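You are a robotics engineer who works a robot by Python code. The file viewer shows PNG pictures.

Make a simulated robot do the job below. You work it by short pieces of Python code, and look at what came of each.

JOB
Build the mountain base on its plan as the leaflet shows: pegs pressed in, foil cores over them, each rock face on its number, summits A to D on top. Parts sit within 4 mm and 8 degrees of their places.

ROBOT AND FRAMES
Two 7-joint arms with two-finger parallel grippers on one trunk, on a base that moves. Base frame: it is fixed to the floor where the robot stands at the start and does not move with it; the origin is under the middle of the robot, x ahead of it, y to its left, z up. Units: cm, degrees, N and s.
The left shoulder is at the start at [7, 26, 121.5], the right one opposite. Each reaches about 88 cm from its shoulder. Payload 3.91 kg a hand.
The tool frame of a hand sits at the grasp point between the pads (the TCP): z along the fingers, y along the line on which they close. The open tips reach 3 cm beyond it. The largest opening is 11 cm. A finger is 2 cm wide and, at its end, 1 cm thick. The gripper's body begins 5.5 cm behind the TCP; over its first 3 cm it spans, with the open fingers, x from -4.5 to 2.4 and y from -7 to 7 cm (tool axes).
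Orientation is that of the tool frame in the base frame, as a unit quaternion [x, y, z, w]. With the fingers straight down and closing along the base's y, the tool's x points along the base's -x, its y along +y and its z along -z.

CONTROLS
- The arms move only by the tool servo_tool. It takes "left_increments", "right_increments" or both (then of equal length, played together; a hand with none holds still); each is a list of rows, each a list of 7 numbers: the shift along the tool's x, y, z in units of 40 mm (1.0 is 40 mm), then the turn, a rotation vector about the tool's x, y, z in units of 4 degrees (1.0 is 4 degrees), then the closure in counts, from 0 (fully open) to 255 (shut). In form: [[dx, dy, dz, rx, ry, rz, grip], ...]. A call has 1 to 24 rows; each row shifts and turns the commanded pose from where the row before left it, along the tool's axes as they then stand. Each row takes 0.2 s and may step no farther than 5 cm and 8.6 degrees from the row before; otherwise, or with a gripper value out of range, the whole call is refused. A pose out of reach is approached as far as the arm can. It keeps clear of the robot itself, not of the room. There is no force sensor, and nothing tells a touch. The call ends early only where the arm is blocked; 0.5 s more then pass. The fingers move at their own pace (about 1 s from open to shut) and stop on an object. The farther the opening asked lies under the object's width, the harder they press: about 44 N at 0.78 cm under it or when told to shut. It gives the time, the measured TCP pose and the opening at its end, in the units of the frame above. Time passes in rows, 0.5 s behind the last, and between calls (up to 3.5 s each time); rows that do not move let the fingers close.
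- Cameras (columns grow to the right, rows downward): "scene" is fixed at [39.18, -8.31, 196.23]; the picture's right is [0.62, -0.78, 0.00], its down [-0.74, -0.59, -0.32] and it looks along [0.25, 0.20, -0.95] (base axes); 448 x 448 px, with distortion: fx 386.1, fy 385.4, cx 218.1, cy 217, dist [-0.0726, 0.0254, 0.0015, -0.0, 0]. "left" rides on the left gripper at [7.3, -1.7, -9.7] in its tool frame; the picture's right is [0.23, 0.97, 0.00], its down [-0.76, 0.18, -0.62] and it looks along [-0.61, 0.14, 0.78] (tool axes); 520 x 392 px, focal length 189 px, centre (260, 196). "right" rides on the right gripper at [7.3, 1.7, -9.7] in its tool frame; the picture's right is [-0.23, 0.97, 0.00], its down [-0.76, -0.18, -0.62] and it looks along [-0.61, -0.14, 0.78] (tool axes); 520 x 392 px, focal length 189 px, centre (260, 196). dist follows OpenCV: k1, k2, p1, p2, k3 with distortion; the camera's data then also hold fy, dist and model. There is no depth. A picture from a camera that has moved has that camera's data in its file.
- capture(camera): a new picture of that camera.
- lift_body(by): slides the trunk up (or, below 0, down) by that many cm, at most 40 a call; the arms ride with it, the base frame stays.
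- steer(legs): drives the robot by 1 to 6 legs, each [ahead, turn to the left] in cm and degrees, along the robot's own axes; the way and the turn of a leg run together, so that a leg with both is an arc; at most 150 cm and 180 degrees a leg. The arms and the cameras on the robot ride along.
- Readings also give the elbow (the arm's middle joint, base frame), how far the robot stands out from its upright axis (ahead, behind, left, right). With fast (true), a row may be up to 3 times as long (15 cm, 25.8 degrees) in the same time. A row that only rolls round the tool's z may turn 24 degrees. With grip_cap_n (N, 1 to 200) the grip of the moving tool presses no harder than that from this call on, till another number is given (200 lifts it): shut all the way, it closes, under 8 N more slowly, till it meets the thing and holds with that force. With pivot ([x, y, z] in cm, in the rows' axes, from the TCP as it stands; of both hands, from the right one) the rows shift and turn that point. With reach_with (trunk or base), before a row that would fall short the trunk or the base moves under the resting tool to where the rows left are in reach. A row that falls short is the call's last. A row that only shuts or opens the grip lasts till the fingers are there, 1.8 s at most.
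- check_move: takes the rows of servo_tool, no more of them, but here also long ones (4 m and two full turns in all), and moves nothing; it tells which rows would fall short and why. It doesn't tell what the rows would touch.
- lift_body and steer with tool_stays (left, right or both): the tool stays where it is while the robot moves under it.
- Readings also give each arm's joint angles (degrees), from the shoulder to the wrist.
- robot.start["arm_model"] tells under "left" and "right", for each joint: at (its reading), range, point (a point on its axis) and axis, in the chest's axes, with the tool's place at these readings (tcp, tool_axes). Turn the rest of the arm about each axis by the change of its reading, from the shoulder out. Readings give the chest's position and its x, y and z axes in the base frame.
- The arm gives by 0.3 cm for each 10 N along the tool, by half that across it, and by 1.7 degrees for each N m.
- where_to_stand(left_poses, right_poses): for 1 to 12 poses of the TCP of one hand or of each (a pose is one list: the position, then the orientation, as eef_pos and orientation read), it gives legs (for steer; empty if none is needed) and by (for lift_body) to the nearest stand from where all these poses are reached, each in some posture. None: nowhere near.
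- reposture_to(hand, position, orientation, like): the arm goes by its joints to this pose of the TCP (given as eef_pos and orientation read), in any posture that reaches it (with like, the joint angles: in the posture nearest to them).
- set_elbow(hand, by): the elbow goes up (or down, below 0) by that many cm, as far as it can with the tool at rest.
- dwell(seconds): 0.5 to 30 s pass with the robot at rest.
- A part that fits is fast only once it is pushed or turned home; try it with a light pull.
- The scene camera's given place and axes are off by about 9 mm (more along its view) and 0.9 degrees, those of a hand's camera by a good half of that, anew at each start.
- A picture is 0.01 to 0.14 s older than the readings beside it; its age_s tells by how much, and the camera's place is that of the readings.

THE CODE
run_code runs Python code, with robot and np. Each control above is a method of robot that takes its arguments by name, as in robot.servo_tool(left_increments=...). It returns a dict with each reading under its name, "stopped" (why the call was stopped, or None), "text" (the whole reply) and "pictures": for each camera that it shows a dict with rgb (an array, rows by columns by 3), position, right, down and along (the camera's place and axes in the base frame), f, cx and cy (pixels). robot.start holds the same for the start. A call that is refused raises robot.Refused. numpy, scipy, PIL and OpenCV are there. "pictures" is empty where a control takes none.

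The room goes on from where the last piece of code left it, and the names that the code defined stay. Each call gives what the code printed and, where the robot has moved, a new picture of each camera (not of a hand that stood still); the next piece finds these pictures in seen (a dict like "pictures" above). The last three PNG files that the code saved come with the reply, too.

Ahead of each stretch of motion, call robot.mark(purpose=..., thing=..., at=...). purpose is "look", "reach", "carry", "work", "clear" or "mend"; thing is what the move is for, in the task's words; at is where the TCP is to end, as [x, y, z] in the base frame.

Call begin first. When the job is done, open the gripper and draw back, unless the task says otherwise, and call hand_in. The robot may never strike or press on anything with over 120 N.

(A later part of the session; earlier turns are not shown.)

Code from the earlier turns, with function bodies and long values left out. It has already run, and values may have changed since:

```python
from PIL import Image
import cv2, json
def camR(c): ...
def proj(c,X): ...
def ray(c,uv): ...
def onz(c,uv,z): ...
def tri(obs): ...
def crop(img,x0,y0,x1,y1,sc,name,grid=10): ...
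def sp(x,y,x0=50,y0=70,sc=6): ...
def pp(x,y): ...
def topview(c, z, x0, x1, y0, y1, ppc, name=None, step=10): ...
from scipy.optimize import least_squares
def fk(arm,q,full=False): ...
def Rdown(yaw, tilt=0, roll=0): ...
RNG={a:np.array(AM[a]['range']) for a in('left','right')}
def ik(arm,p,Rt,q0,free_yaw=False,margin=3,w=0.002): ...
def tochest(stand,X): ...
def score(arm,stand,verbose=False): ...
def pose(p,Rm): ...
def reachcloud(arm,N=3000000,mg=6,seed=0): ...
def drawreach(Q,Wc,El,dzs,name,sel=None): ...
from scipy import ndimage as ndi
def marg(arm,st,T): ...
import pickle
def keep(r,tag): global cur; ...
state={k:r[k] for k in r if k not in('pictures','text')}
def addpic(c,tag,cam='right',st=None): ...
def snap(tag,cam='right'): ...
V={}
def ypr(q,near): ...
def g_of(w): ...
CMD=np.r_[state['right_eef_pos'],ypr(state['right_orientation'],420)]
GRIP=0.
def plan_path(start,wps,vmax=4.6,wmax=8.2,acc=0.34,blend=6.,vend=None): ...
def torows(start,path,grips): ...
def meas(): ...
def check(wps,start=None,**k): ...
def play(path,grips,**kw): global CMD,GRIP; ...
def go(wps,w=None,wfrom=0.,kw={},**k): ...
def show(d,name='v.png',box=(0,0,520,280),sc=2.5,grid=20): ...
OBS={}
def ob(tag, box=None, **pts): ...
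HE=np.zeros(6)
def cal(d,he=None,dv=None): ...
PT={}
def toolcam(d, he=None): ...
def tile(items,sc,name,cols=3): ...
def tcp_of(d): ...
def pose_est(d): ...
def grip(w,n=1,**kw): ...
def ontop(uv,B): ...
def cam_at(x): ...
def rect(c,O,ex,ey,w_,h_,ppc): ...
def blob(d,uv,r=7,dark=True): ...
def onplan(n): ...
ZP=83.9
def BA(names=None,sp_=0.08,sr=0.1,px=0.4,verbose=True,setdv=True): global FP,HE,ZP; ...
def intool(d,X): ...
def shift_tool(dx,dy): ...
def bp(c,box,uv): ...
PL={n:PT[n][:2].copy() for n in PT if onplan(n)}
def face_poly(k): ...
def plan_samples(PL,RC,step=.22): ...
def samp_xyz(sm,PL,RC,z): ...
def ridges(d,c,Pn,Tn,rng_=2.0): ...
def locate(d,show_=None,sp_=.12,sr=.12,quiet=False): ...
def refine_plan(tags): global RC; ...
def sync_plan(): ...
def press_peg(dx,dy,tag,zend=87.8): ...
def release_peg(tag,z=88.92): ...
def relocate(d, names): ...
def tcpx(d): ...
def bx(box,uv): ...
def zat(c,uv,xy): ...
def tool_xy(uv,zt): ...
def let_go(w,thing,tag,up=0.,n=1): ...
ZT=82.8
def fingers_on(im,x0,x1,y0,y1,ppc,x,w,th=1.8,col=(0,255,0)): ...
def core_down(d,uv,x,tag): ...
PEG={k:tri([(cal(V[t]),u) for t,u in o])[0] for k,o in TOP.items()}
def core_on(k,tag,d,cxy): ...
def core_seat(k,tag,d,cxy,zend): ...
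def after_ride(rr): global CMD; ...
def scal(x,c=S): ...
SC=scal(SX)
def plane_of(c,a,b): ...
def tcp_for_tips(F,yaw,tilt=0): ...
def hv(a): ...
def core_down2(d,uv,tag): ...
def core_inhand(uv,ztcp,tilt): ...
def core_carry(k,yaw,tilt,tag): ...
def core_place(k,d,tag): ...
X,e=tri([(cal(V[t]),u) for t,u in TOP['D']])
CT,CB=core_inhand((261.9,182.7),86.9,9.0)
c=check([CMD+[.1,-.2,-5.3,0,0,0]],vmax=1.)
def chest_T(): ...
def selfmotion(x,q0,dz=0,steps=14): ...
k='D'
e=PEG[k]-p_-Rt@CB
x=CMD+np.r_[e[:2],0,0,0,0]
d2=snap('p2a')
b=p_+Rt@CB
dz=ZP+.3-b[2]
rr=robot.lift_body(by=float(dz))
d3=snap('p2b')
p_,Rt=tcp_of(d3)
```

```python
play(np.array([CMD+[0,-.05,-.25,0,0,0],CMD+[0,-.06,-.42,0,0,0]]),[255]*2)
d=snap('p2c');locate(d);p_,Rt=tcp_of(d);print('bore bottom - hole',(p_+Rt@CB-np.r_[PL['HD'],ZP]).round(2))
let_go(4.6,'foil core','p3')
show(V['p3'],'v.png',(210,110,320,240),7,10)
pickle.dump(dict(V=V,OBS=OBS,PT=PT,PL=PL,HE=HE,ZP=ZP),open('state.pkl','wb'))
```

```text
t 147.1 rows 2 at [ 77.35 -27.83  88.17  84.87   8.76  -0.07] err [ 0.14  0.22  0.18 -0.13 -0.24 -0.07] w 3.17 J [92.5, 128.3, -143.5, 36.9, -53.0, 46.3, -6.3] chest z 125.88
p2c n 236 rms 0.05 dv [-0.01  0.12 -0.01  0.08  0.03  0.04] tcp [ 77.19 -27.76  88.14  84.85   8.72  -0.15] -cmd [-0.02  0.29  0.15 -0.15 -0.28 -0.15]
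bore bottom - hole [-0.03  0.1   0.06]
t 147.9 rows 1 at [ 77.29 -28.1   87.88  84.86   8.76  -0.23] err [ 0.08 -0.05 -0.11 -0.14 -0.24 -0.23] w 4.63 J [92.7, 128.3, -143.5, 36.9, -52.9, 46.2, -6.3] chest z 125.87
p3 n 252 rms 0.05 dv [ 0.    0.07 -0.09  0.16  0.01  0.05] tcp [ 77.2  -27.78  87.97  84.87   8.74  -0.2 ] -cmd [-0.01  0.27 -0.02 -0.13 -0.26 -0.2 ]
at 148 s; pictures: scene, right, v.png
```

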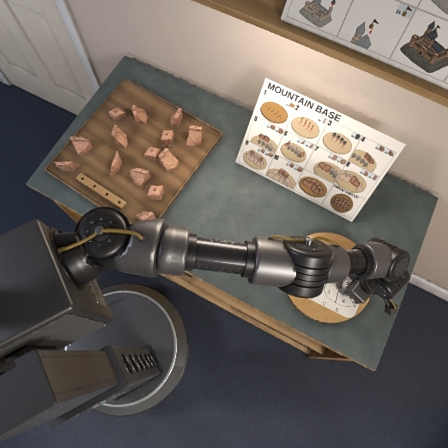

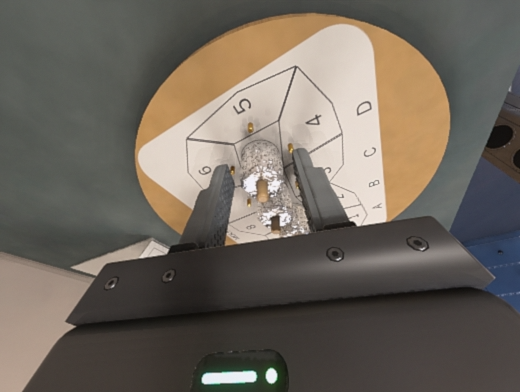

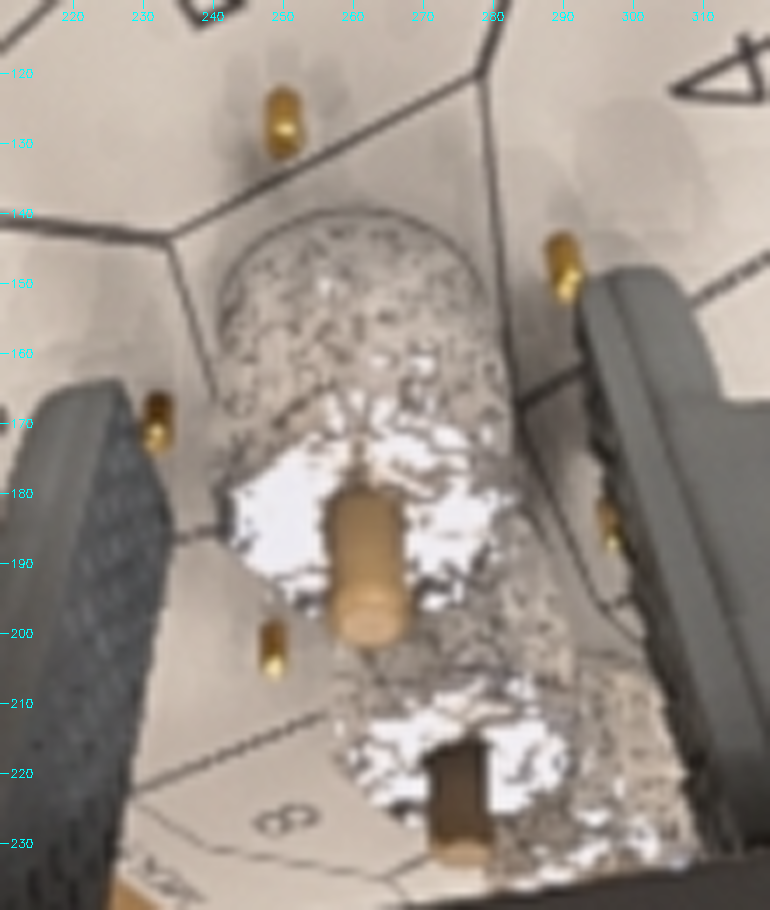

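```python
del OBS['k1']['i1'];OBS['k1']['i1']=bx((100,0,4),(643,565))
TRAYV=['r0','stand1','a1','a2','a3','c1','c2','e1','e2','g1','g2','i1','i3','i4','i5','k1','k2','k3a','m1','m2','m3a','o1','o2a']
BA(verbose=1);sync_plan()
for n in PT:
    if n[0] in'LABCD': print(n,PT[n].round(2),list(OBS[n]))
PLANV=['b2','b3','b4','b8','d1','d3','f1','f3','h1','h3','j1','j4','l1','l4','n1','n3','p1','p3']
for t in PLANV: locate(V[t],quiet=True)
refine_plan(PLANV)
for t in PLANV: locate(V[t],quiet=True)
ims=[topview(cal(V[t]),ZP,67,86,-34,-9,26,None,0) for t in('b4','f3','j1','n1')]
Image.fromarray(np.vstack([np.hstack(ims[:2]),np.hstack(ims[2:])])).save('v.png')
```

```text
HE [-0.14  0.02  0.2  -0.39  0.06 -0.01] sd [0.03 0.09 0.11 0.1  0.08 0.08] finger [0.93 2.93 0.15] cam in tool [ 7.19  1.53 -9.56] ZP 84.0
a1 dv [-0.   -0.1  -0.03 -0.02 -0.07 -0.04] rms 0.2 []
a2 dv [ 0.    0.07  0.03  0.01 -0.   -0.04] rms 0.17 []
a3 dv [ 0.09 -0.06  0.03 -0.02 -0.03 -0.01] rms 0.17 []
b2 dv [ 0.   -0.    0.01 -0.01 -0.02  0.06] rms 0.17 []
b3 dv [-0.    0.01 -0.01  0.01  0.01 -0.06] rms 0.12 []
c1 dv [ 0.15 -0.04  0.03 -0.02  0.05  0.02] rms 0.25 []
c2 dv [-0.05 -0.04  0.01  0.   -0.01  0.  ] rms 0.17 []
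e1 dv [-0.04 -0.   -0.03  0.05 -0.01  0.01] rms 0.25 []
e2 dv [-0.02  0.01 -0.03  0.01  0.    0.  ] rms 0.13 []
g1 dv [-0.08  0.11  0.02  0.02  0.01 -0.02] rms 0.14 []
g2 dv [-0.08 -0.02  0.01 -0.02 -0.02 -0.01] rms 0.15 []
i1 dv [ 0.03  0.01  0.03  0.01 -0.02  0.01] rms 0.25 []
i3 dv [ 0.07 -0.05 -0.04  0.05  0.02 -0.01] rms 0.12 []
i5 dv [-0.02  0.1   0.05 -0.03 -0.04  0.01] rms 0.11 []
k1 dv [ 0.03  0.   -0.09 -0.01 -0.05  0.01] rms 0.29 []
k2 dv [-0.03  0.01 -0.02  0.    0.02  0.05] rms 0.17 []
m1 dv [-0.02 -0.    0.    0.01  0.01 -0.02] rms 0.19 []
m2 dv [ 0.   -0.05  0.03  0.   -0.01 -0.  ] rms 0.08 []
o1 dv [ 0.01  0.02 -0.01 -0.    0.01 -0.  ] rms 0.04 []
r0 dv [ 0.04  0.02  0.   -0.02 -0.01  0.08] rms 0.26 []
stand1 dv [-0.03  0.03  0.01 -0.01  0.06  0.  ] rms 0.22 []
p1 [55.65 42.78 88.54] [0.06 0.03 0.16]
p2 [55.23 47.77 88.5 ] [0.04 0.03 0.15]
p3 [54.81 52.76 88.49] [0.04 0.03 0.14]
p4 [54.4  57.75 88.5 ] [0.04 0.04 0.14]
k1 [59.93 42.72 85.84] [0.04 0.03 0.14]
k2 [74.37 50.71 85.83] [0.05 0.05 0.15]
HA [ 74.6  -15.94  84.  ] [0.08 0.07 0.21]
HB [ 76.36 -19.65  84.  ] [0.07 0.09 0.21]
HC [ 77.39 -23.51  84.  ] [0.07 0.11 0.21]
HD [ 77.25 -27.57  84.  ] [0.08 0.14 0.21]
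k3 [90.38 56.83 85.98] [0.07 0.1  0.18]
k4 [89.91 64.25 85.71] [0.07 0.19 0.24]
B [65.11 35.72 87.09] ['stand1', 'a1', 'i1', 'k1']
L10 [65.3  52.47 87.22] ['i1', 'c1', 'a2', 'k1', 'k2']
L3 [57.25 31.42 88.49] ['i1', 'a2']
L5 [54.01 64.83 87.23] ['e1', 'g1']
L4 [62.65 68.28 87.48] ['e1', 'g1']
L1 [67.43 42.85 87.55] ['k1', 'i1']
A [75.28 46.   85.75] ['k1', 'k2']
L96 [90.81 47.81 87.68] ['k1', 'k2', 'm1', 'm2']
C [82.55 45.9  86.71] ['k2', 'm1']
D [79.2  66.11 85.37] ['m1', 'm2', 'o1']
L2 [72.72 59.9  88.15] ['m1', 'g1']
L69 [82.53 60.12 87.54] ['m2', 'o1']
RC 1.51 moved 0.01
at 148 s; pictures: v.png
```

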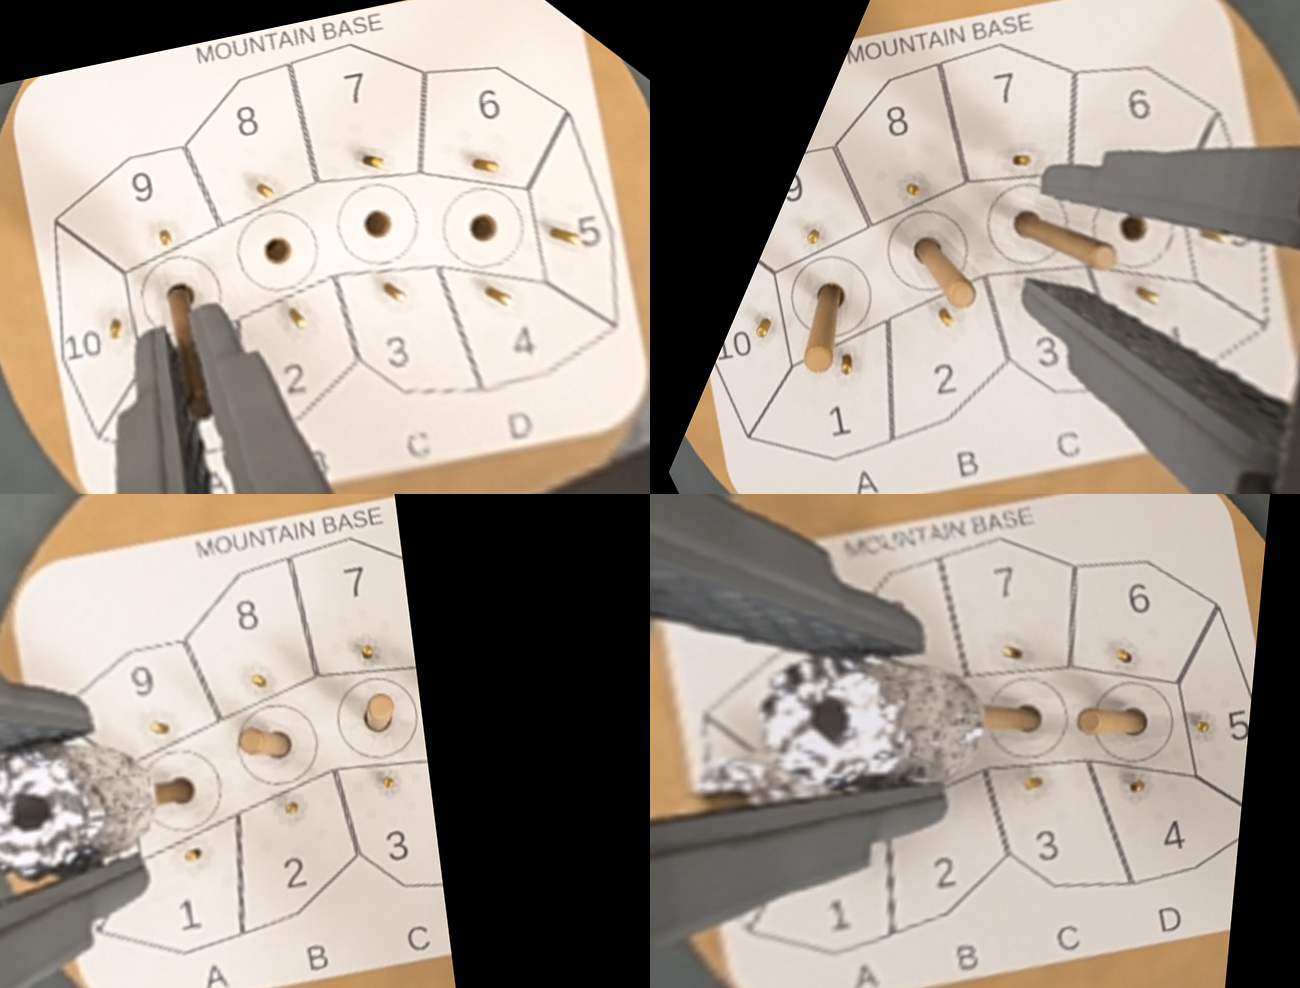

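```python
def gold(d,uv,r=6):
    im=d['rgb'].astype(float);x0,y0=int(round(uv[0])),int(round(uv[1]))
    if not(r<x0<519-r and r<y0<300): return None
    Y,X=np.mgrid[y0-r:y0+r+1,x0-r:x0+r+1];p=im[Y,X];bg=np.median(p[[0,-1]].reshape(-1,3),0)
    edge=np.r_[p[0,:,2],p[-1,:,2],p[:,0,2],p[:,-1,2]]
    if edge.min()<.72*bg[2] or bg[2]<130: return None
    w_=np.clip(1-p[...,2]/bg[2]-.2,0,.25)
    if w_.sum()<1.5: return None
    return np.array([(w_*X).sum(),(w_*Y).sum()])/w_.sum()
PIN={}
for k in range(1,11):
    a,b=PL['I%d'%(k-1)],PL['I%d'%(k%10)];t=(b-a)/np.linalg.norm(b-a);n=np.array([t[1],-t[0]])
    if n@(PL['M%d'%k]-a)<0: n=-n
    X=np.r_[(a+b)/2+n*(.75 if k in(5,10) else .55),ZP+.3]
    for it in range(2):
        o=[(cal(V[t_]),gold(V[t_],proj(cal(V[t_]),X)[0],7)) for t_ in PLANV];o=[q for q in o if q[1] is not None]
        X,e=tri(o);o=[q for q,ee in zip(o,e) if abs(ee).max()<1.5];X,e=tri(o)
    PIN[k]=X[:2];print(k,len(o),X.round(2),'along',round((X[:2]-(a+b)/2)@t,2),'out',round((X[:2]-a)@n,2),'h',round(2*(X[2]-ZP),2),'len',round(np.linalg.norm(b-a),2))
def inview(d,X,m=25):
    c=cal(d);uv=proj(c,X)[0];return (np.array(X)-c['position'])@c['along']>2 and m<uv[0]<520-m and m<uv[1]<225
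def sheet(X,tags,name,half=4.8,px=320,cols=4,draw=None):
    ims=[]
    for t in tags:
        c=cal(V[t]);vc=virt(c,X,half,px);im=vc['rgb']
        if draw: draw(im,vc,t)
        cv2.putText(im,t,(4,14),0,.5,(0,255,255),1);ims.append(im)
    while len(ims)%cols: ims.append(np.zeros_like(ims[0]))
    Image.fromarray(np.vstack([np.hstack(ims[i:i+cols]) for i in range(0,len(ims),cols)])).save(name)
def virt(c,X,half,px):
    # a virtual camera at the same place, looking straight at X, world-up up
    a=np.array(X)-c['position'];D=np.linalg.norm(a);a/=D;r_=np.cross(a,[0,0,1.]);r_/=np.linalg.norm(r_);dn=np.cross(a,r_)
    vc=dict(position=c['position'],right=r_,down=dn,along=a,f=px/2*D/half,cx=(px-1)/2,cy=(px-1)/2)
    v,u=np.mgrid[:px,:px];dirs=((u.ravel()-vc['cx'])[:,None]*r_+(v.ravel()-vc['cy'])[:,None]*dn)/vc['f']+a
    uv=proj(c,c['position']+dirs).astype(np.float32)
    vc['rgb']=cv2.remap(c['rgb'],uv[:,0].reshape(px,px),uv[:,1].reshape(px,px),cv2.INTER_CUBIC);return vc
X=[76.3,39.5,85];tags=[t for t in TRAYV if inview(V[t],X,0)];print(tags)
sheet(X,tags,'v.png')
X=[82.5,59,85];tags=[t for t in TRAYV if inview(V[t],X,0)];print(tags)
sheet(X,tags,'v2.png')
```

```text
Traceback (most recent call last):
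  File "code76", line 18, in <module>
    X,e=tri(o);o=[q for q,ee in zip(o,e) if abs(ee).max()<1.5];X,e=tri(o)
        ~~~^^^
  File "code2", line 26, in tri
    X=np.linalg.solve(A,b)
numpy.linalg.LinAlgError: Singular matrix
at 148 s; pictures: none, as the robot has not moved
```

```python
def gold(d,uv,r=7):
    im=d['rgb'].astype(float);x0,y0=int(round(uv[0])),int(round(uv[1]))
    if not(r<x0<519-r and r<y0<300): return None
    Y,X=np.mgrid[y0-r:y0+r+1,x0-r:x0+r+1];p=im[Y,X];s=(p[...,0]-p[...,2])/(p[...,0]+10)
    lab,n=ndi.label(s>.33)
    if n==0: return None
    cs=ndi.center_of_mass(lab>0,lab,range(1,n+1));i=np.argmin([np.hypot(a-r,b-r) for a,b in cs]);m=lab==i+1
    if m.sum()<6 or m[[0,-1]].any() or m[:,[0,-1]].any(): return None
    if np.percentile(p[ndi.binary_dilation(m,iterations=3)&~ndi.binary_dilation(m,iterations=2)][:,1],10)<120: return None
    return np.array([X[m].mean(),Y[m].mean()])
PIN={}
for k in range(1,11):
    a,b=PL['I%d'%(k-1)],PL['I%d'%(k%10)];t=(b-a)/np.linalg.norm(b-a);n=np.array([t[1],-t[0]])
    if n@(PL['M%d'%k]-a)<0: n=-n
    X=np.r_[(a+b)/2+n*(.75 if k in(5,10) else .55),ZP+.3]
    for it in range(2):
        o=[(cal(V[t_]),gold(V[t_],proj(cal(V[t_]),X)[0],8)) for t_ in PLANV];o=[q for q in o if q[1] is not None]
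        if len(o)>2: X,e=tri(o)
    PIN[k]=X[:2];print(k,len(o),X.round(2),'along',round((X[:2]-(a+b)/2)@t,2),'out',round((X[:2]-a)@n,2),'h',round(2*(X[2]-ZP),2),'len',round(np.linalg.norm(b-a),2),np.abs(e).max().round(1))
def inview(d,X,m=25):
    c=cal(d);uv=proj(c,X)[0];return (np.array(X)-c['position'])@c['along']>2 and m<uv[0]<520-m and m<uv[1]<225
def sheet(X,tags,name,half=4.8,px=320,cols=4,draw=None):
    ims=[]
    for t in tags:
        c=cal(V[t]);vc=virt(c,X,half,px);im=vc['rgb']
        if draw: draw(im,vc,t)
        cv2.putText(im,t,(4,14),0,.5,(0,255,255),1);ims.append(im)
    while len(ims)%cols: ims.append(np.zeros_like(ims[0]))
    Image.fromarray(np.vstack([np.hstack(ims[i:i+cols]) for i in range(0,len(ims),cols)])).save(name)
def virt(c,X,half,px):
    # a virtual camera at the same place, looking straight at X, world-up up
    a=np.array(X)-c['position'];D=np.linalg.norm(a);a/=D;r_=np.cross(a,[0,0,1.]);r_/=np.linalg.norm(r_);dn=np.cross(a,r_)
    vc=dict(position=c['position'],right=r_,down=dn,along=a,f=px/2*D/half,cx=(px-1)/2,cy=(px-1)/2)
    v,u=np.mgrid[:px,:px];dirs=((u.ravel()-vc['cx'])[:,None]*r_+(v.ravel()-vc['cy'])[:,None]*dn)/vc['f']+a
    uv=proj(c,c['position']+dirs).astype(np.float32)
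    vc['rgb']=cv2.remap(c['rgb'],uv[:,0].reshape(px,px),uv[:,1].reshape(px,px),cv2.INTER_CUBIC);return vc
X=[76.3,39.5,85];tags=[t for t in TRAYV if inview(V[t],X,0)];print(tags)
sheet(X,tags,'v.png')
X=[82.5,59,85];tags=[t for t in TRAYV if inview(V[t],X,0)];print(tags)
sheet(X,tags,'v2.png')
X=[57,32.5,85];tags=[t for t in TRAYV if inview(V[t],X,0)];print(tags)
sheet(X,tags,'v3.png')
```

```text
1 5 [ 72.21 -16.54  84.35] along -0.04 out 0.65 h 0.7 len 4.12 0.1
2 7 [ 73.97 -20.25  84.32] along -0.02 out 0.65 h 0.63 len 4.08 0.4
3 9 [ 74.95 -23.88  84.3 ] along -0.01 out 0.65 h 0.59 len 3.98 0.6
4 10 [ 74.82 -27.81  84.32] along -0.0 out 0.65 h 0.63 len 4.23 0.6
5 10 [ 77.07 -30.28  84.34] along 0.01 out 0.64 h 0.69 len 3.67 0.3
6 13 [ 79.71 -27.33  84.37] along -0.01 out 0.67 h 0.73 len 4.2 0.3
7 15 [ 79.86 -23.12  84.36] along -0.01 out 0.67 h 0.71 len 3.99 0.5
8 13 [ 78.77 -19.04  84.34] along 0.0 out 0.66 h 0.68 len 4.08 0.4
9 11 [ 76.99 -15.31  84.35] along 0.02 out 0.66 h 0.7 len 4.12 0.3
10 6 [ 73.57 -13.43  84.37] along 0.01 out 0.68 h 0.73 len 3.67 0.2
['r0', 'stand1', 'a1', 'k1']
['r0', 'stand1', 'a1', 'c1', 'g1', 'm1', 'm2', 'm3a', 'o1', 'o2a']
['r0', 'stand1', 'a1', 'a2', 'a3', 'i1', 'i3', 'i4', 'i5']
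at 148 s; pictures: v.png, v2.png, v3.png
```

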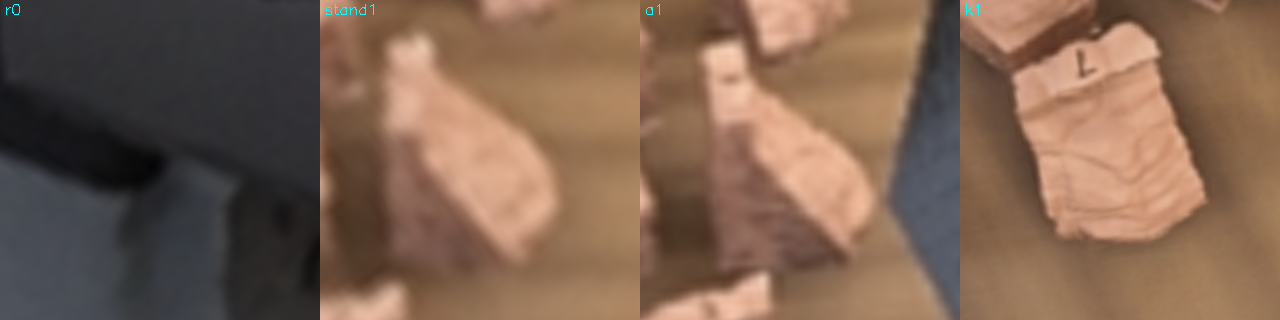

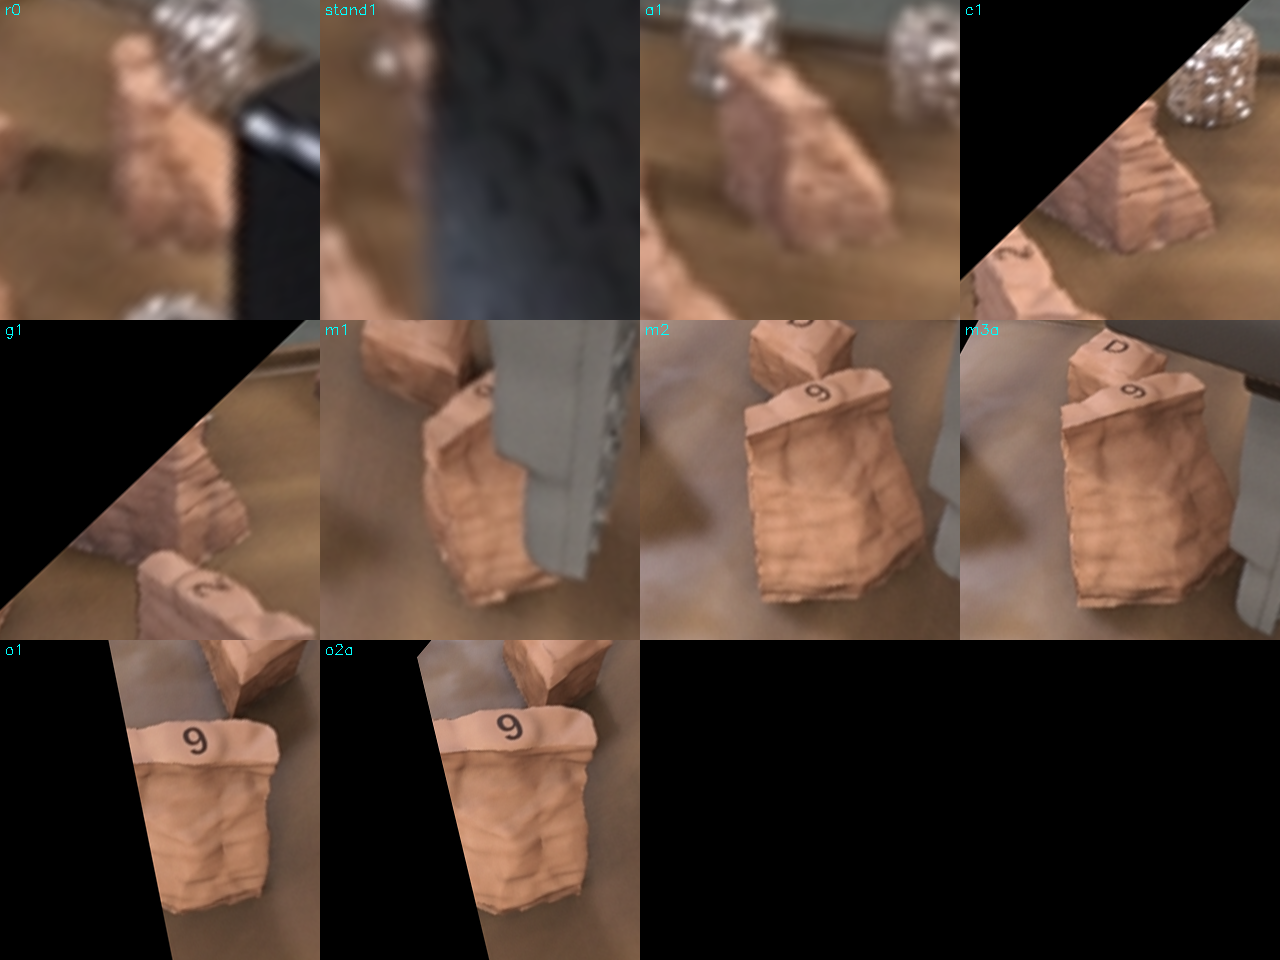

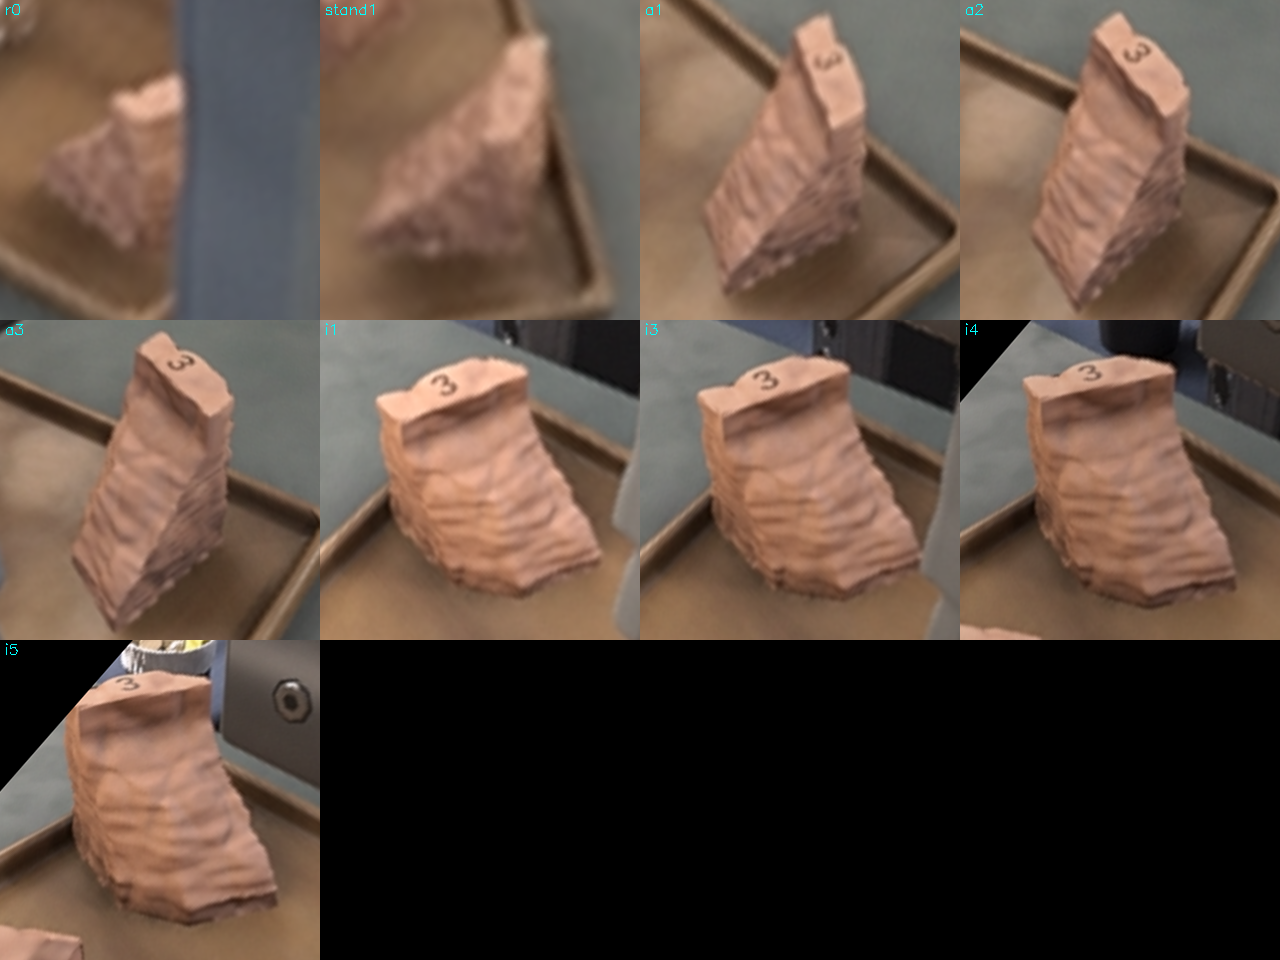

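```python
def redness(rgb):
    im=rgb.astype(np.float32);return (im[...,0]-2*im[...,1]+im[...,2])/(im.sum(2)+30)
ims=[]
for t in('k1','i1','m2','g1'):
    f=redness(V[t]['rgb'])[:250];ims.append(cv2.resize(cv2.applyColorMap(np.clip((f+.03)/.15*255,0,255).astype(np.uint8),cv2.COLORMAP_JET)[...,::-1],None,fx=1.3,fy=1.3))
Image.fromarray(np.vstack([np.hstack(ims[:2]),np.hstack(ims[2:])])).save('v.png')
FACE={}
for k in range(1,11):
    nm=face_poly(k);Pw=np.array([PL[n] for n in nm]);a,b=Pw[0],Pw[4];t=(b-a)/np.linalg.norm(b-a);n=np.array([t[1],-t[0]])
    o=(a+b)/2+.655*n;th=np.degrees(np.arctan2(n[1],n[0]))
    FACE[k]=dict(o=o,th=th,poly=np.c_[(Pw-o)@n,(Pw-o)@t])   # local x: outward, y: along the inner edge
    print(k,o.round(2),(o-PIN[k]).round(2),round(th,1),FACE[k]['poly'].round(2).tolist())
```

```text
1 [ 72.22 -16.58] [ 0.01 -0.04] -153.9 [[-0.65, -2.06], [1.05, -4.77], [3.29, -2.12], [3.58, 0.17], [-0.65, 2.06]]
2 [ 73.98 -20.27] [ 0.01 -0.02] -155.3 [[-0.65, -2.04], [3.62, -3.83], [3.79, -1.58], [2.69, 1.52], [-0.65, 2.04]]
3 [ 74.95 -23.89] [-0.01 -0.01] -175.1 [[-0.65, -1.99], [2.66, -1.35], [4.04, 0.32], [4.23, 3.29], [-0.65, 1.99]]
4 [ 74.81 -27.81] [-0.01 -0.  ] 171.4 [[-0.66, -2.11], [3.79, 0.29], [2.81, 2.6], [0.6, 5.04], [-0.66, 2.11]]
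5 [ 77.07 -30.29] [-0.01 -0.02] -79.0 [[-0.66, -1.83], [1.68, -3.99], [2.18, -0.37], [1.42, 4.49], [-0.66, 1.83]]
6 [ 79.7  -27.32] [-0.01  0.01] -8.5 [[-0.66, -2.1], [2.54, -3.17], [3.79, -0.22], [3.19, 2.5], [-0.66, 2.1]]
7 [ 79.84 -23.11] [-0.02  0.01] 4.9 [[-0.65, -1.99], [3.18, -2.5], [4.5, 0.28], [3.97, 2.66], [-0.65, 1.99]]
8 [ 78.76 -19.05] [-0.01 -0.  ] 24.7 [[-0.66, -2.04], [3.92, -2.98], [4.14, -0.98], [2.71, 2.02], [-0.66, 2.04]]
9 [ 77.   -15.33] [ 0.01 -0.02] 25.9 [[-0.65, -2.06], [2.71, -2.15], [3.24, -0.07], [2.33, 3.59], [-0.65, 2.06]]
10 [ 73.59 -13.46] [ 0.02 -0.02] 100.6 [[-0.66, -1.84], [1.61, -4.31], [2.26, 1.03], [1.5, 4.2], [-0.66, 1.84]]
at 148 s; pictures: v.png
```

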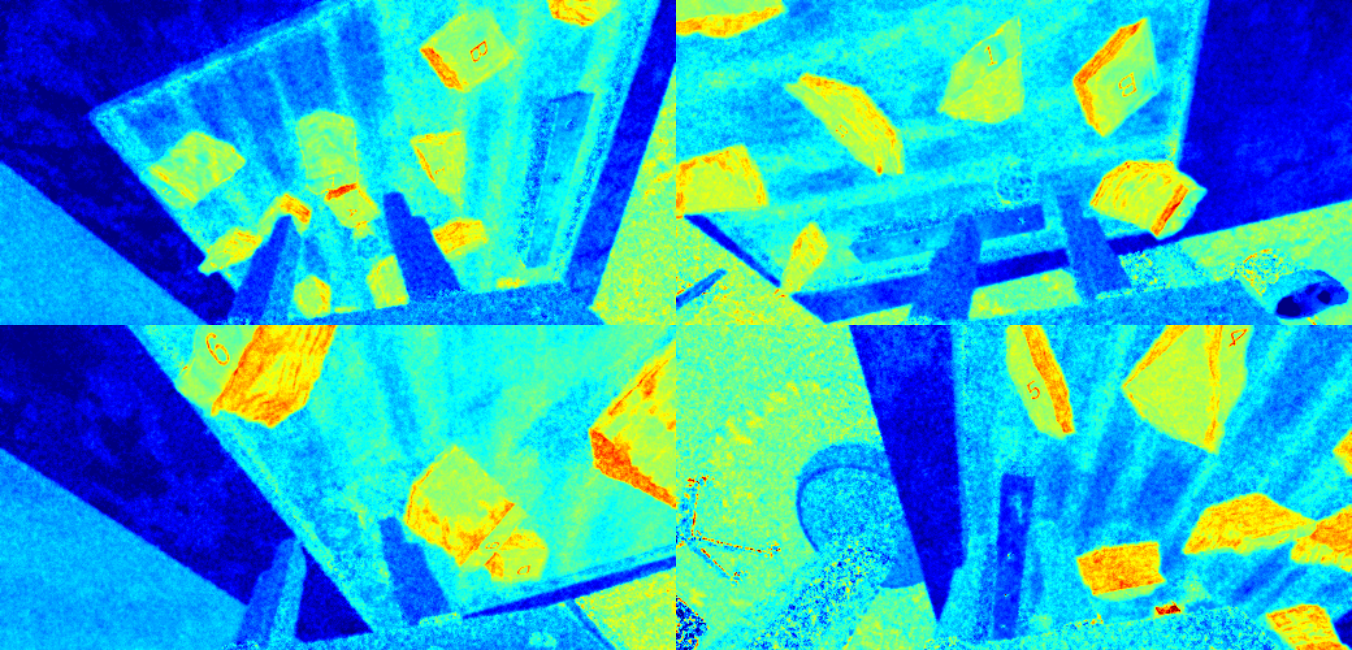

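```python
GAP=.06
def base_poly(k):
    p=FACE[k]['poly'].copy()
    for i,j,s in((0,1,1),(4,3,-1)):
        e_=p[j]-p[i];e_/=np.linalg.norm(e_);nn=s*np.array([-e_[1],e_[0]])
        p[i]=p[i]+np.array([0,s*GAP/abs(e_[0])]);p[j]=p[j]+nn*GAP
    return p
def model(k,sh):
    Ha,Hb,tc_,hc,hs=sh;p=base_poly(k)
    ca=p[0]+(p[1]-p[0])*min(1,tc_/(p[1,0]-p[0,0]));cb=p[4]+(p[3]-p[4])*min(1,tc_/(p[3,0]-p[4,0]))
    Vt=[np.r_[q,0] for q in p]+[np.r_[q,hs] for q in p[1:4]]+[np.r_[ca,Ha-hc],np.r_[cb,Hb-hc],np.r_[p[0],Ha],np.r_[ca,Ha],np.r_[cb,Hb],np.r_[p[4],Hb],np.r_[p[0],Ha-hc],np.r_[p[4],Hb-hc]]
    return np.array(Vt)
# edges with their roughness (cm)
EDG=[(0,1,.06),(1,2,.07),(2,3,.07),(3,4,.06),(4,0,.06),(1,5,.1),(2,6,.1),(3,7,.1),(5,6,.1),(6,7,.1),(5,8,.15),(7,9,.15),(6,8,.3),(6,9,.3),(8,11,.12),(9,12,.12),(0,10,.08),(4,13,.08),(10,11,.2),(11,12,.2),(12,13,.2),(13,10,.2)]
PIECES=[[0,1,2,3,4,5,6,7,8,9,14,15],[8,9,10,11,12,13,14,15]]
def place(Vt,ps,z):
    c,s=np.cos(np.radians(ps[2])),np.sin(np.radians(ps[2]))
    return np.c_[ps[0]+c*Vt[:,0]-s*Vt[:,1],ps[1]+s*Vt[:,0]+c*Vt[:,1],Vt[:,2]+z]
def gripmask(d):
    m=np.zeros((392,520),np.uint8);tc=toolcam(None);w=d['w']+.1
    cv2.fillPoly(m,[np.array([(0,392),(62,322),(100,258),(432,210),(498,278),(520,295),(520,392)])],1)
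    for s in(-1,1):
        for z0,z1,th in((3,1,1.15),(1.3,-5.5,2.1)):
            B=np.array([[x,s*(w/2+t),z] for x in(-1.05,1.05) for t in(0,th) for z in(z0,z1)])
            cv2.fillConvexPoly(m,cv2.convexHull(proj(tc,B).round().astype(np.int32)),1)
    return cv2.dilate(m,np.ones((3,3),np.uint8))
def prep(d):
    if 'red' not in d: d['red']=cv2.GaussianBlur(redness(d['rgb']),(0,0),.6);d['gm']=gripmask(d);d['lum']=np.log(d['rgb'].astype(np.float32)[...,0]+20)
def sil_samples(c,W,edges,pieces,step=2.5):
    uv=proj(c,W);hulls=[cv2.convexHull(uv[p].astype(np.float32)) for p in pieces];out=[]
    for i,j,sg in edges:
        e_=uv[j]-uv[i];L_=np.linalg.norm(e_)
        if L_<2 or L_>400: continue
        nn=np.array([-e_[1],e_[0]])/L_;n=max(1,int(L_/step))
        for t in (np.arange(n)+.5)/n:
            X=W[i]*(1-t)+W[j]*t;q=proj(c,X)[0] if False else uv[i]+e_*t
            ins=[any(cv2.pointPolygonTest(h,tuple(map(float,q+s*.4*nn)),False)>0 for h in hulls) for s in(1,-1)]
            if ins[0]!=ins[1]: out.append((i,j,t,sg,*(nn*(-1 if ins[0] else 1))))
    return np.array(out).reshape(-1,6)
def edge_search(d,c,W,sm,rg,mode='tray'):
    i,j=sm[:,0].astype(int),sm[:,1].astype(int);X=W[i]*(1-sm[:,2:3])+W[j]*sm[:,2:3];q=proj(c,X);nv=sm[:,4:6];tv=np.c_[-nv[:,1],nv[:,0]]
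    o=np.arange(-rg-2,rg+2.01,.25);a=np.array([-1,0,1.])
    G=q[:,None,None,:]+o[None,:,None,None]*nv[:,None,None,:]+a[None,None,:,None]*tv[:,None,None,:];co=[G[...,1],G[...,0]]
    pr=ndi.map_coordinates(d['red'],co,order=1).mean(2);lu=ndi.map_coordinates(d['lum'],co,order=1).mean(2)
    gm=ndi.map_coordinates(d['gm'],co,order=0,cval=1).max(2)
    k=8;sr_=(ndi.uniform_filter1d(pr,5,axis=1)[:,:-2*k]-ndi.uniform_filter1d(pr,5,axis=1)[:,2*k:]);k2=4
    gr=pr[:,k-k2:-k-k2]-pr[:,k+k2:pr.shape[1]-k+k2];gl=lu[:,k-k2:-k-k2]-lu[:,k+k2:pr.shape[1]-k+k2]
    sc=gr/.03+(np.abs(gl)/.35)*(sr_>.012)+.3*sr_/.03
    b=sc.argmax(1);ar=np.arange(len(b));ok=(sr_[ar,b]>.013)&(b>0)&(b<sc.shape[1]-1)&(np.array([gm[n_,bb:bb+2*k+1].max() for n_,bb in enumerate(b)])==0)
    ok&=(q[:,0]>4)&(q[:,0]<515)&(q[:,1]>4)
    depth=(X-c['position'])@c['along']
    return ok,q+nv*o[b+k][:,None],np.hypot(.6,sm[:,3]*c['f']/np.maximum(depth,3))
SH0=np.array([5,5,1.15,.9,.35])
ROCK={}
def fit_rock(k,tags,z=None,rgs=(5,3,2,2),freez=False,quiet=False,fixshape=False):
    R_=ROCK[k];x=np.r_[R_['ps'],R_['sh'],ZT if z is None else z];cs={t:cal(V[t]) for t in tags};x0=x.copy()
    for rg in rgs:
        W=place(model(k,x[3:8]),x[:3],x[8]);data={}
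        for t in tags:
            prep(V[t]);sm=sil_samples(cs[t],W,EDG,PIECES)
            if len(sm)==0: continue
            dd=(W.mean(0)-cs[t]['position'])@cs[t]['along']
            ok,m,sg=edge_search(V[t],cs[t],W,sm,max(1.5,round(rg*min(1,16/dd)*4)/4))
            if ok.sum()>3: data[t]=(sm[ok],m[ok],sg[ok])
        tl=list(data)
        def f(y):
            W=place(model(k,y[3:8]),y[:3],y[8]);res=[(y[:3]-x0[:3])/[2,2,20],(y[3:8]-(x0[3:8] if fixshape else np.r_[x0[3:5],SH0[2:]]))/(.01 if fixshape else np.array([.6,.6,.2,.3,.15])),[(y[8]-x0[8])/(.3 if freez else .01)],y[9:]/.06]
            for n_,t in enumerate(tl):
                sm,m,sg=data[t];X=W[sm[:,0].astype(int)]*(1-sm[:,2:3])+W[sm[:,1].astype(int)]*sm[:,2:3]
                res.append(((proj(cs[t],X-y[9+3*n_:12+3*n_])-m)*sm[:,4:6]).sum(1)/sg)
            return np.concatenate(res)
        s=least_squares(f,np.r_[x,np.zeros(3*len(tl))],loss='soft_l1',f_scale=1.);x=s.x[:9]
    sd=np.sqrt(np.diag(np.linalg.inv(s.jac.T@s.jac)))
    R_['ps'],R_['sh'],R_['data']=x[:3],x[3:8],data
    if not quiet: print(k,'pose',x[:3].round(2),'sd',sd[:3].round(2),'shape',x[3:8].round(2),'z',x[8].round(2),sd[8].round(2),'n',{t:len(data[t][0]) for t in tl},'rms',np.sqrt(np.mean(s.fun[9+3*len(tl):]**2)).round(2))
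    return x
def draw_model(im,vc,W,edges,col=(0,255,0)):
    uv=proj(vc,W)
    for i,j,sg in edges:
        if abs(uv[[i,j]]).max()<3000: cv2.line(im,tuple((uv[i]*8).round().astype(int).tolist()),tuple((uv[j]*8).round().astype(int).tolist()),col if max(i,j)<5 else (0,200,255),1,cv2.LINE_AA,3)
def region_score(k,ps,sh,tags):
    W=place(model(k,sh),ps,ZT);tot=0
    for t in tags:
        d=V[t];prep(d);uv=proj(d['_c'],W);m=np.zeros((260,520),np.uint8)
        for p in PIECES: cv2.fillConvexPoly(m,cv2.convexHull(uv[p].round().astype(np.int32)),1)
        v=(d['gm'][:260]==0)&(m>0)
        if v.sum(): tot+=np.clip(d['red'][:260][v]-.042,-.02,.02).sum()/max(m.sum(),200)
    return tot
print(tri([(cal(V['k1']),OBS['L7']['k1']),(SC,sp(680,492))]),tri([(cal(V['k1']),OBS['L8']['k1']),(SC,sp(875,343))]))
LAB={1:'L1',2:'L2',3:'L3',4:'L4',5:'L5',6:'L69',9:'L96',10:'L10'}
LP={k:PT[n] for k,n in LAB.items()};LP[7]=tri([(cal(V['k1']),OBS['L7']['k1']),(SC,sp(680,492))])[0];LP[8]=tri([(cal(V['k1']),OBS['L8']['k1']),(SC,sp(875,343))])[0]
for t in TRAYV: V[t]['_c']=cal(V[t])
def views_of(X): return [t for t in TRAYV if inview(V[t],X,-15) and t!='r0']
for k in range(1,11):
    h=LP[k][2]-ZT;sh=np.r_[h,h,SH0[2:]];tags=views_of(np.r_[LP[k][:2],85])
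    sc=[(region_score(k,np.r_[LP[k][:2],th],sh,tags),th) for th in range(0,360,6)];th=max(sc)[1]
    ROCK[k]=dict(ps=np.r_[LP[k][:2],th],sh=sh,tags=tags);print(k,th,round(max(sc)[0],3))
    fit_rock(k,tags,freez=True)
```

```text
(array([76.06443452, 41.3195867 , 88.69743887]), [array([0.1, 0.1]), array([0.1, 0. ])]) (array([89.52598733, 39.10623347, 88.55199429]), [array([ 0. , -0.2]), array([-0. , -0.1])])
1 198 0.088
1 pose [ 67.4   42.95 202.51] sd [0.02 0.02 0.22] shape [4.32 4.26 1.28 1.01 0.03] z 82.71 0.06 n {'stand1': 10, 'a1': 46, 'a2': 42, 'i1': 105, 'i3': 129, 'i4': 116, 'i5': 129, 'k1': 61, 'k2': 60, 'k3a': 56} rms 0.43
2 300 0.099
2 pose [ 72.8   59.84 300.4 ] sd [0.04 0.03 0.33] shape [5.34 5.3  1.24 0.84 0.19] z 82.65 0.04 n {'stand1': 9, 'a1': 20, 'c1': 70, 'e1': 20, 'g1': 73, 'g2': 89, 'm1': 70, 'm2': 57} rms 0.53
3 72 0.082
3 pose [57.19 31.35 70.32] sd [0.03 0.04 0.33] shape [5.62 5.6  1.24 1.08 0.49] z 82.63 0.06 n {'stand1': 39, 'a1': 69, 'a2': 65, 'a3': 108, 'i1': 62, 'i3': 57, 'i4': 84, 'i5': 80} rms 0.51
4 216 0.11
4 pose [ 62.71  68.36 214.99] sd [0.03 0.03 0.19] shape [4.6  4.67 1.33 1.06 0.23] z 82.66 0.05 n {'stand1': 24, 'a1': 35, 'a2': 95, 'e1': 102, 'e2': 104, 'g1': 92, 'g2': 103, 'i1': 63, 'm1': 53} rms 0.45
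5 36 0.132
5 pose [54.06 64.89 39.22] sd [0.02 0.03 0.2 ] shape [4.42 4.43 1.24 1.13 0.19] z 82.58 0.05 n {'stand1': 19, 'a1': 64, 'a2': 63, 'e1': 96, 'e2': 105, 'g1': 111, 'g2': 93, 'i1': 52, 'i3': 56, 'i4': 63} rms 0.41
6 318 0.094
6 pose [ 82.56  60.01 320.39] sd [0.03 0.03 0.42] shape [4.72 4.77 1.14 0.76 0.53] z 82.64 0.05 n {'a1': 20, 'c1': 55, 'g1': 32, 'm1': 20, 'm2': 46, 'm3a': 53, 'o1': 51, 'o2a': 44} rms 0.53
7 270 0.013
7 pose [ 76.16  41.58 268.32] sd [0.04 0.04 0.41] shape [6.05 5.03 1.29 0.9  0.42] z 82.8 0.11 n {'stand1': 14, 'a1': 26, 'k1': 30, 'k2': 43, 'k3a': 38} rms 0.45
8 210 0.004
8 pose [ 89.44  39.   208.  ] sd [0.11 0.05 0.9 ] shape [5.94 5.85 1.07 0.98 0.33] z 82.88 0.15 n {'stand1': 22, 'a1': 28, 'k1': 56} rms 0.5
9 108 0.081
9 pose [ 90.97  47.89 112.78] sd [0.06 0.03 0.32] shape [4.92 5.11 1.19 1.08 0.35] z 82.48 0.08 n {'a1': 16, 'k1': 26, 'k2': 105, 'k3a': 74, 'm1': 65, 'm2': 82, 'm3a': 68} rms 0.39
10 114 0.168
10 pose [ 65.27  52.49 114.67] sd [0.02 0.02 0.15] shape [4.48 4.43 1.22 0.97 0.14] z 82.64 0.03 n {'a1': 51, 'a2': 39, 'c1': 93, 'c2': 95, 'g1': 44, 'g2': 33, 'i1': 99, 'i3': 119, 'i4': 131, 'i5': 143, 'k1': 18, 'k2': 72, 'k3a': 72, 'm1': 67} rms 0.39
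at 148 s; pictures: none, as the robot has not moved
```

```python
ZT=82.7
for k in range(1,11): fit_rock(k,ROCK[k]['tags'],rgs=(2,2),quiet=True)
def rock_sheet(items,name,px=320,cols=4,half=4.6):
    ims=[]
    for k,t in items:
        W=place(model(k,ROCK[k]['sh']),ROCK[k]['ps'],ZT);vc=virt(cal(V[t]),W.mean(0),half,px);im=vc['rgb'];draw_model(im,vc,W,EDG)
        cv2.putText(im,'%s %s'%(k,t),(4,14),0,.5,(0,255,255),1);ims.append(im)
    while len(ims)%cols: ims.append(np.zeros_like(ims[0]))
    Image.fromarray(np.vstack([np.hstack(ims[i:i+cols]) for i in range(0,len(ims),cols)])).save(name)
rock_sheet([(7,'k1'),(7,'a1'),(8,'k1'),(8,'a1'),(6,'m2'),(6,'c1'),(9,'k2'),(9,'m1'),(10,'i4'),(10,'c1'),(5,'e1'),(5,'a2'),(1,'i3'),(2,'g1'),(3,'i3'),(4,'e1')],'v.png')
for k in ROCK: print(k,ROCK[k]['ps'].round(2),ROCK[k]['sh'].round(2),'turn',round((FACE[k]['th']-ROCK[k]['ps'][2]+180)%360-180))
```

```text
1 [ 67.4   42.95 202.54] [4.35 4.1  1.28 0.98 0.01] turn 4
2 [ 72.77  59.82 300.55] [5.35 5.4  1.21 0.76 0.14] turn -96
3 [57.2  31.39 70.31] [5.62 5.63 1.26 1.2  0.43] turn 115
4 [ 62.7   68.34 214.97] [4.59 4.67 1.32 1.1  0.22] turn -44
5 [54.06 64.85 39.  ] [4.36 4.54 1.24 1.11 0.16] turn -118
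6 [ 82.56  59.99 320.37] [4.71 4.74 1.14 0.77 0.54] turn 31
7 [ 76.18  41.58 268.36] [6.14 5.02 1.22 0.78 0.51] turn 97
8 [ 89.55  39.   207.77] [6.03 5.93 1.12 0.94 0.34] turn 177
9 [ 90.91  47.86 112.84] [4.85 5.07 1.18 1.17 0.25] turn -87
10 [ 65.27  52.48 114.66] [4.46 4.45 1.22 0.99 0.12] turn -14
at 148 s; pictures: v.png
```

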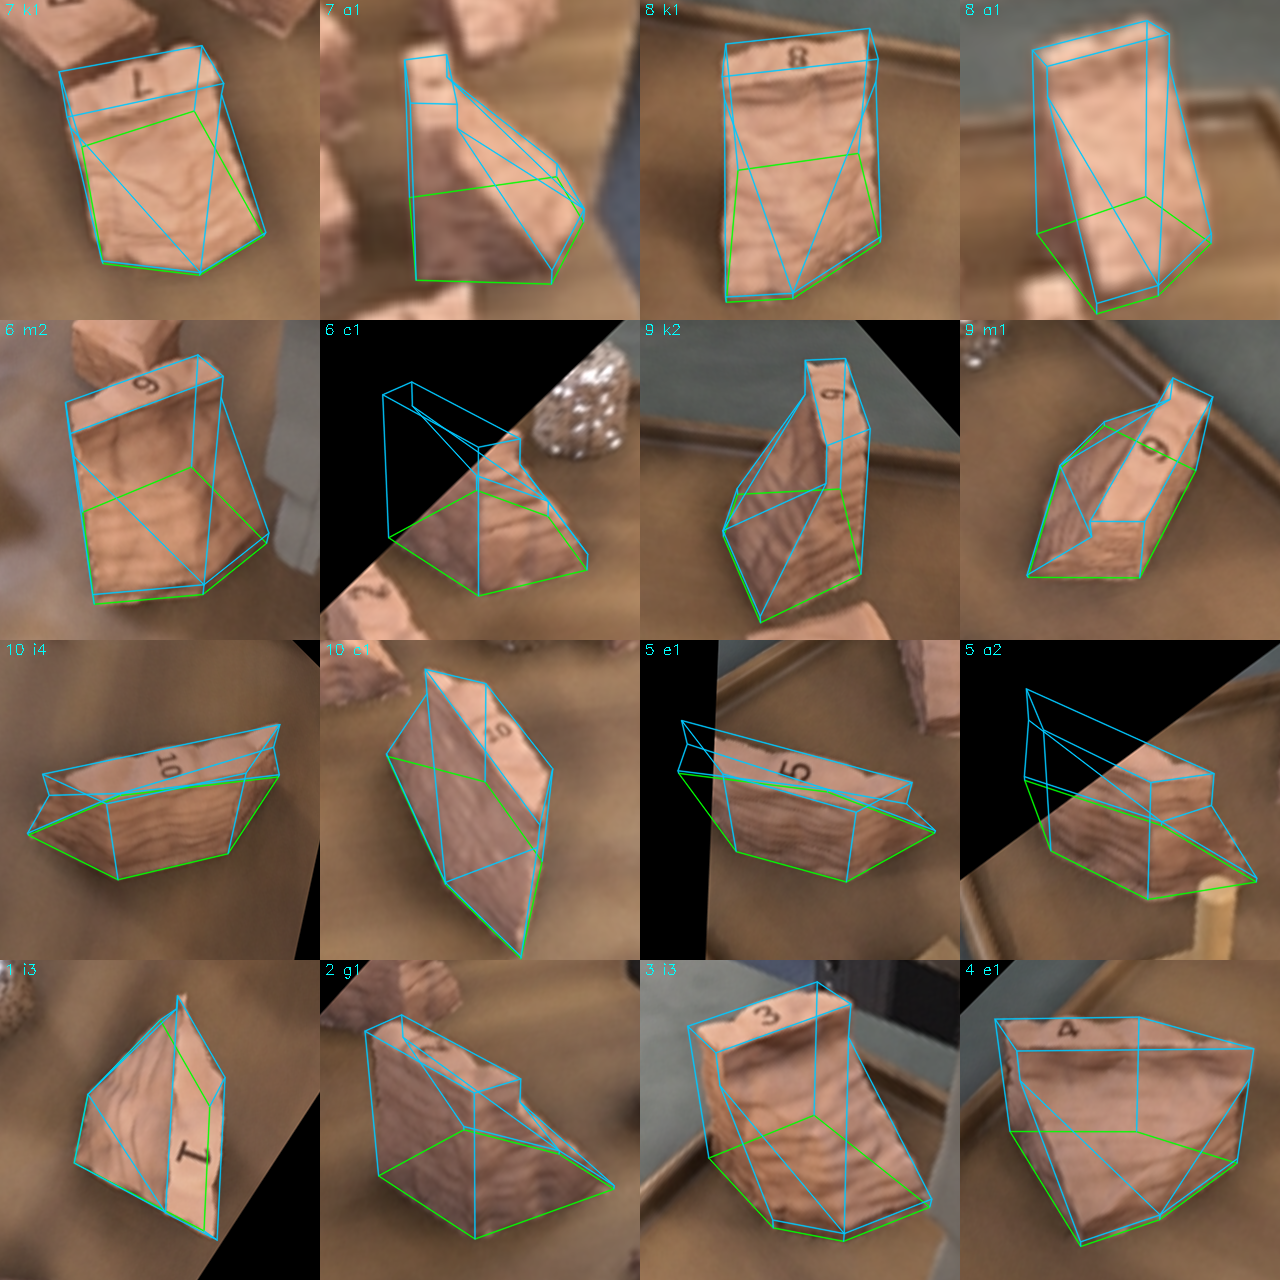

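```python
tc=toolcam(None)
def onx(uv,x):
    r_=ray(tc,uv)[0];return (tc['position']+r_*(x-tc['position'][0])/r_[0]).round(2)
for uv in[(286.7,150.4),(297,148.3),(301.5,151.5),(304,157),(307.5,167),(316,167.5),(330,200)]: print(uv,onx(uv,.93)-[0,4.02/2,0])
for k in range(1,11):
    F=FACE[k];n=hv(F['th'])[:2];t=hv(F['th']+90)[:2]
    q=min(((np.linalg.norm(PEG[h][:2]-F['o']),h) for h in 'ABCD'))[1];e_=PEG[q][:2]-F['o'];print(k,q,'peg from inner face',round(-(e_@n)-.655-.4,2),'along',round(e_@t,2))
HT={1:4.45,2:5.38,3:5.65,4:4.68,5:4.48,6:4.75,7:5.85,8:5.9,9:4.97,10:4.47}
def grasp_z(k,z0): return z0+HT[k]-.88+2.93
def fullcheck(k,ypick,yplace,start=None):
    p=ROCK[k]['ps'];o=FACE[k]['o'];s=CMD
    a=[[s[0],s[1],98,s[3],s[4]],[78,10,100,(s[3]+ypick)/2],[p[0],p[1],97,ypick],[p[0],p[1],grasp_z(k,ZT),ypick]]
    b=[[p[0],p[1],101,ypick],[78,10,102,(ypick+yplace)/2],[o[0],o[1],100,yplace],[o[0],o[1],grasp_z(k,ZP),yplace]]
    pa=plan_path(CMD,a,blend=[4,14,4]);pb=plan_path(pa[-1],b,blend=[4,14,4])
    pa=pa[np.unique(np.linspace(0,len(pa)-1,12).round().astype(int))];pb=pb[np.unique(np.linspace(0,len(pb)-1,12).round().astype(int))]
    path=np.r_[pa,pb]
    try: return robot.check_move(right_increments=torows(CMD,path,[GRIP]*len(path)))['text']
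    except Exception as ex: return str(ex)
for yp,yq in((358.4,94.9),(-1.6,94.9),(178.4,274.9),(178.4,-85.1)): print(yp,yq,fullcheck(7,yp,yq))
```

```text
(286.7, 150.4) [0.93 0.06 2.95]
(297, 148.3) [0.93 0.8  2.94]
(301.5, 151.5) [0.93 1.01 2.34]
(304, 157) [0.93 1.03 1.53]
(307.5, 167) [0.93 1.01 0.27]
(316, 167.5) [0.93 1.46 0.04]
(330, 200) [ 0.93  1.43 -2.88]
1 A peg from inner face 1.41 along 0.41
2 B peg from inner face 1.31 along 0.46
3 C peg from inner face 1.33 along -0.19
4 D peg from inner face 1.19 along -0.68
5 D peg from inner face 1.7 along 0.6
6 D peg from inner face 1.46 along -0.53
7 C peg from inner face 1.5 along -0.18
8 B peg from inner face 1.44 along 0.43
9 A peg from inner face 1.32 along 0.56
10 A peg from inner face 1.5 along -0.57
358.4 94.9 every row is in reach
-1.6 94.9 right hand would fall short: row 9, 10, 11, 12, 13, 14, 15, 16 (row 9: joint 7 at its end (1 is at the shoulder); short by 1.8 cm and 3.0 degrees; another posture of the arm reaches the last pose; with reach_with the robot looks for a place from which the rows are in reach)
178.4 274.9 every row is in reach
178.4 -85.1 every row is in reach
at 148 s; pictures: scene
```

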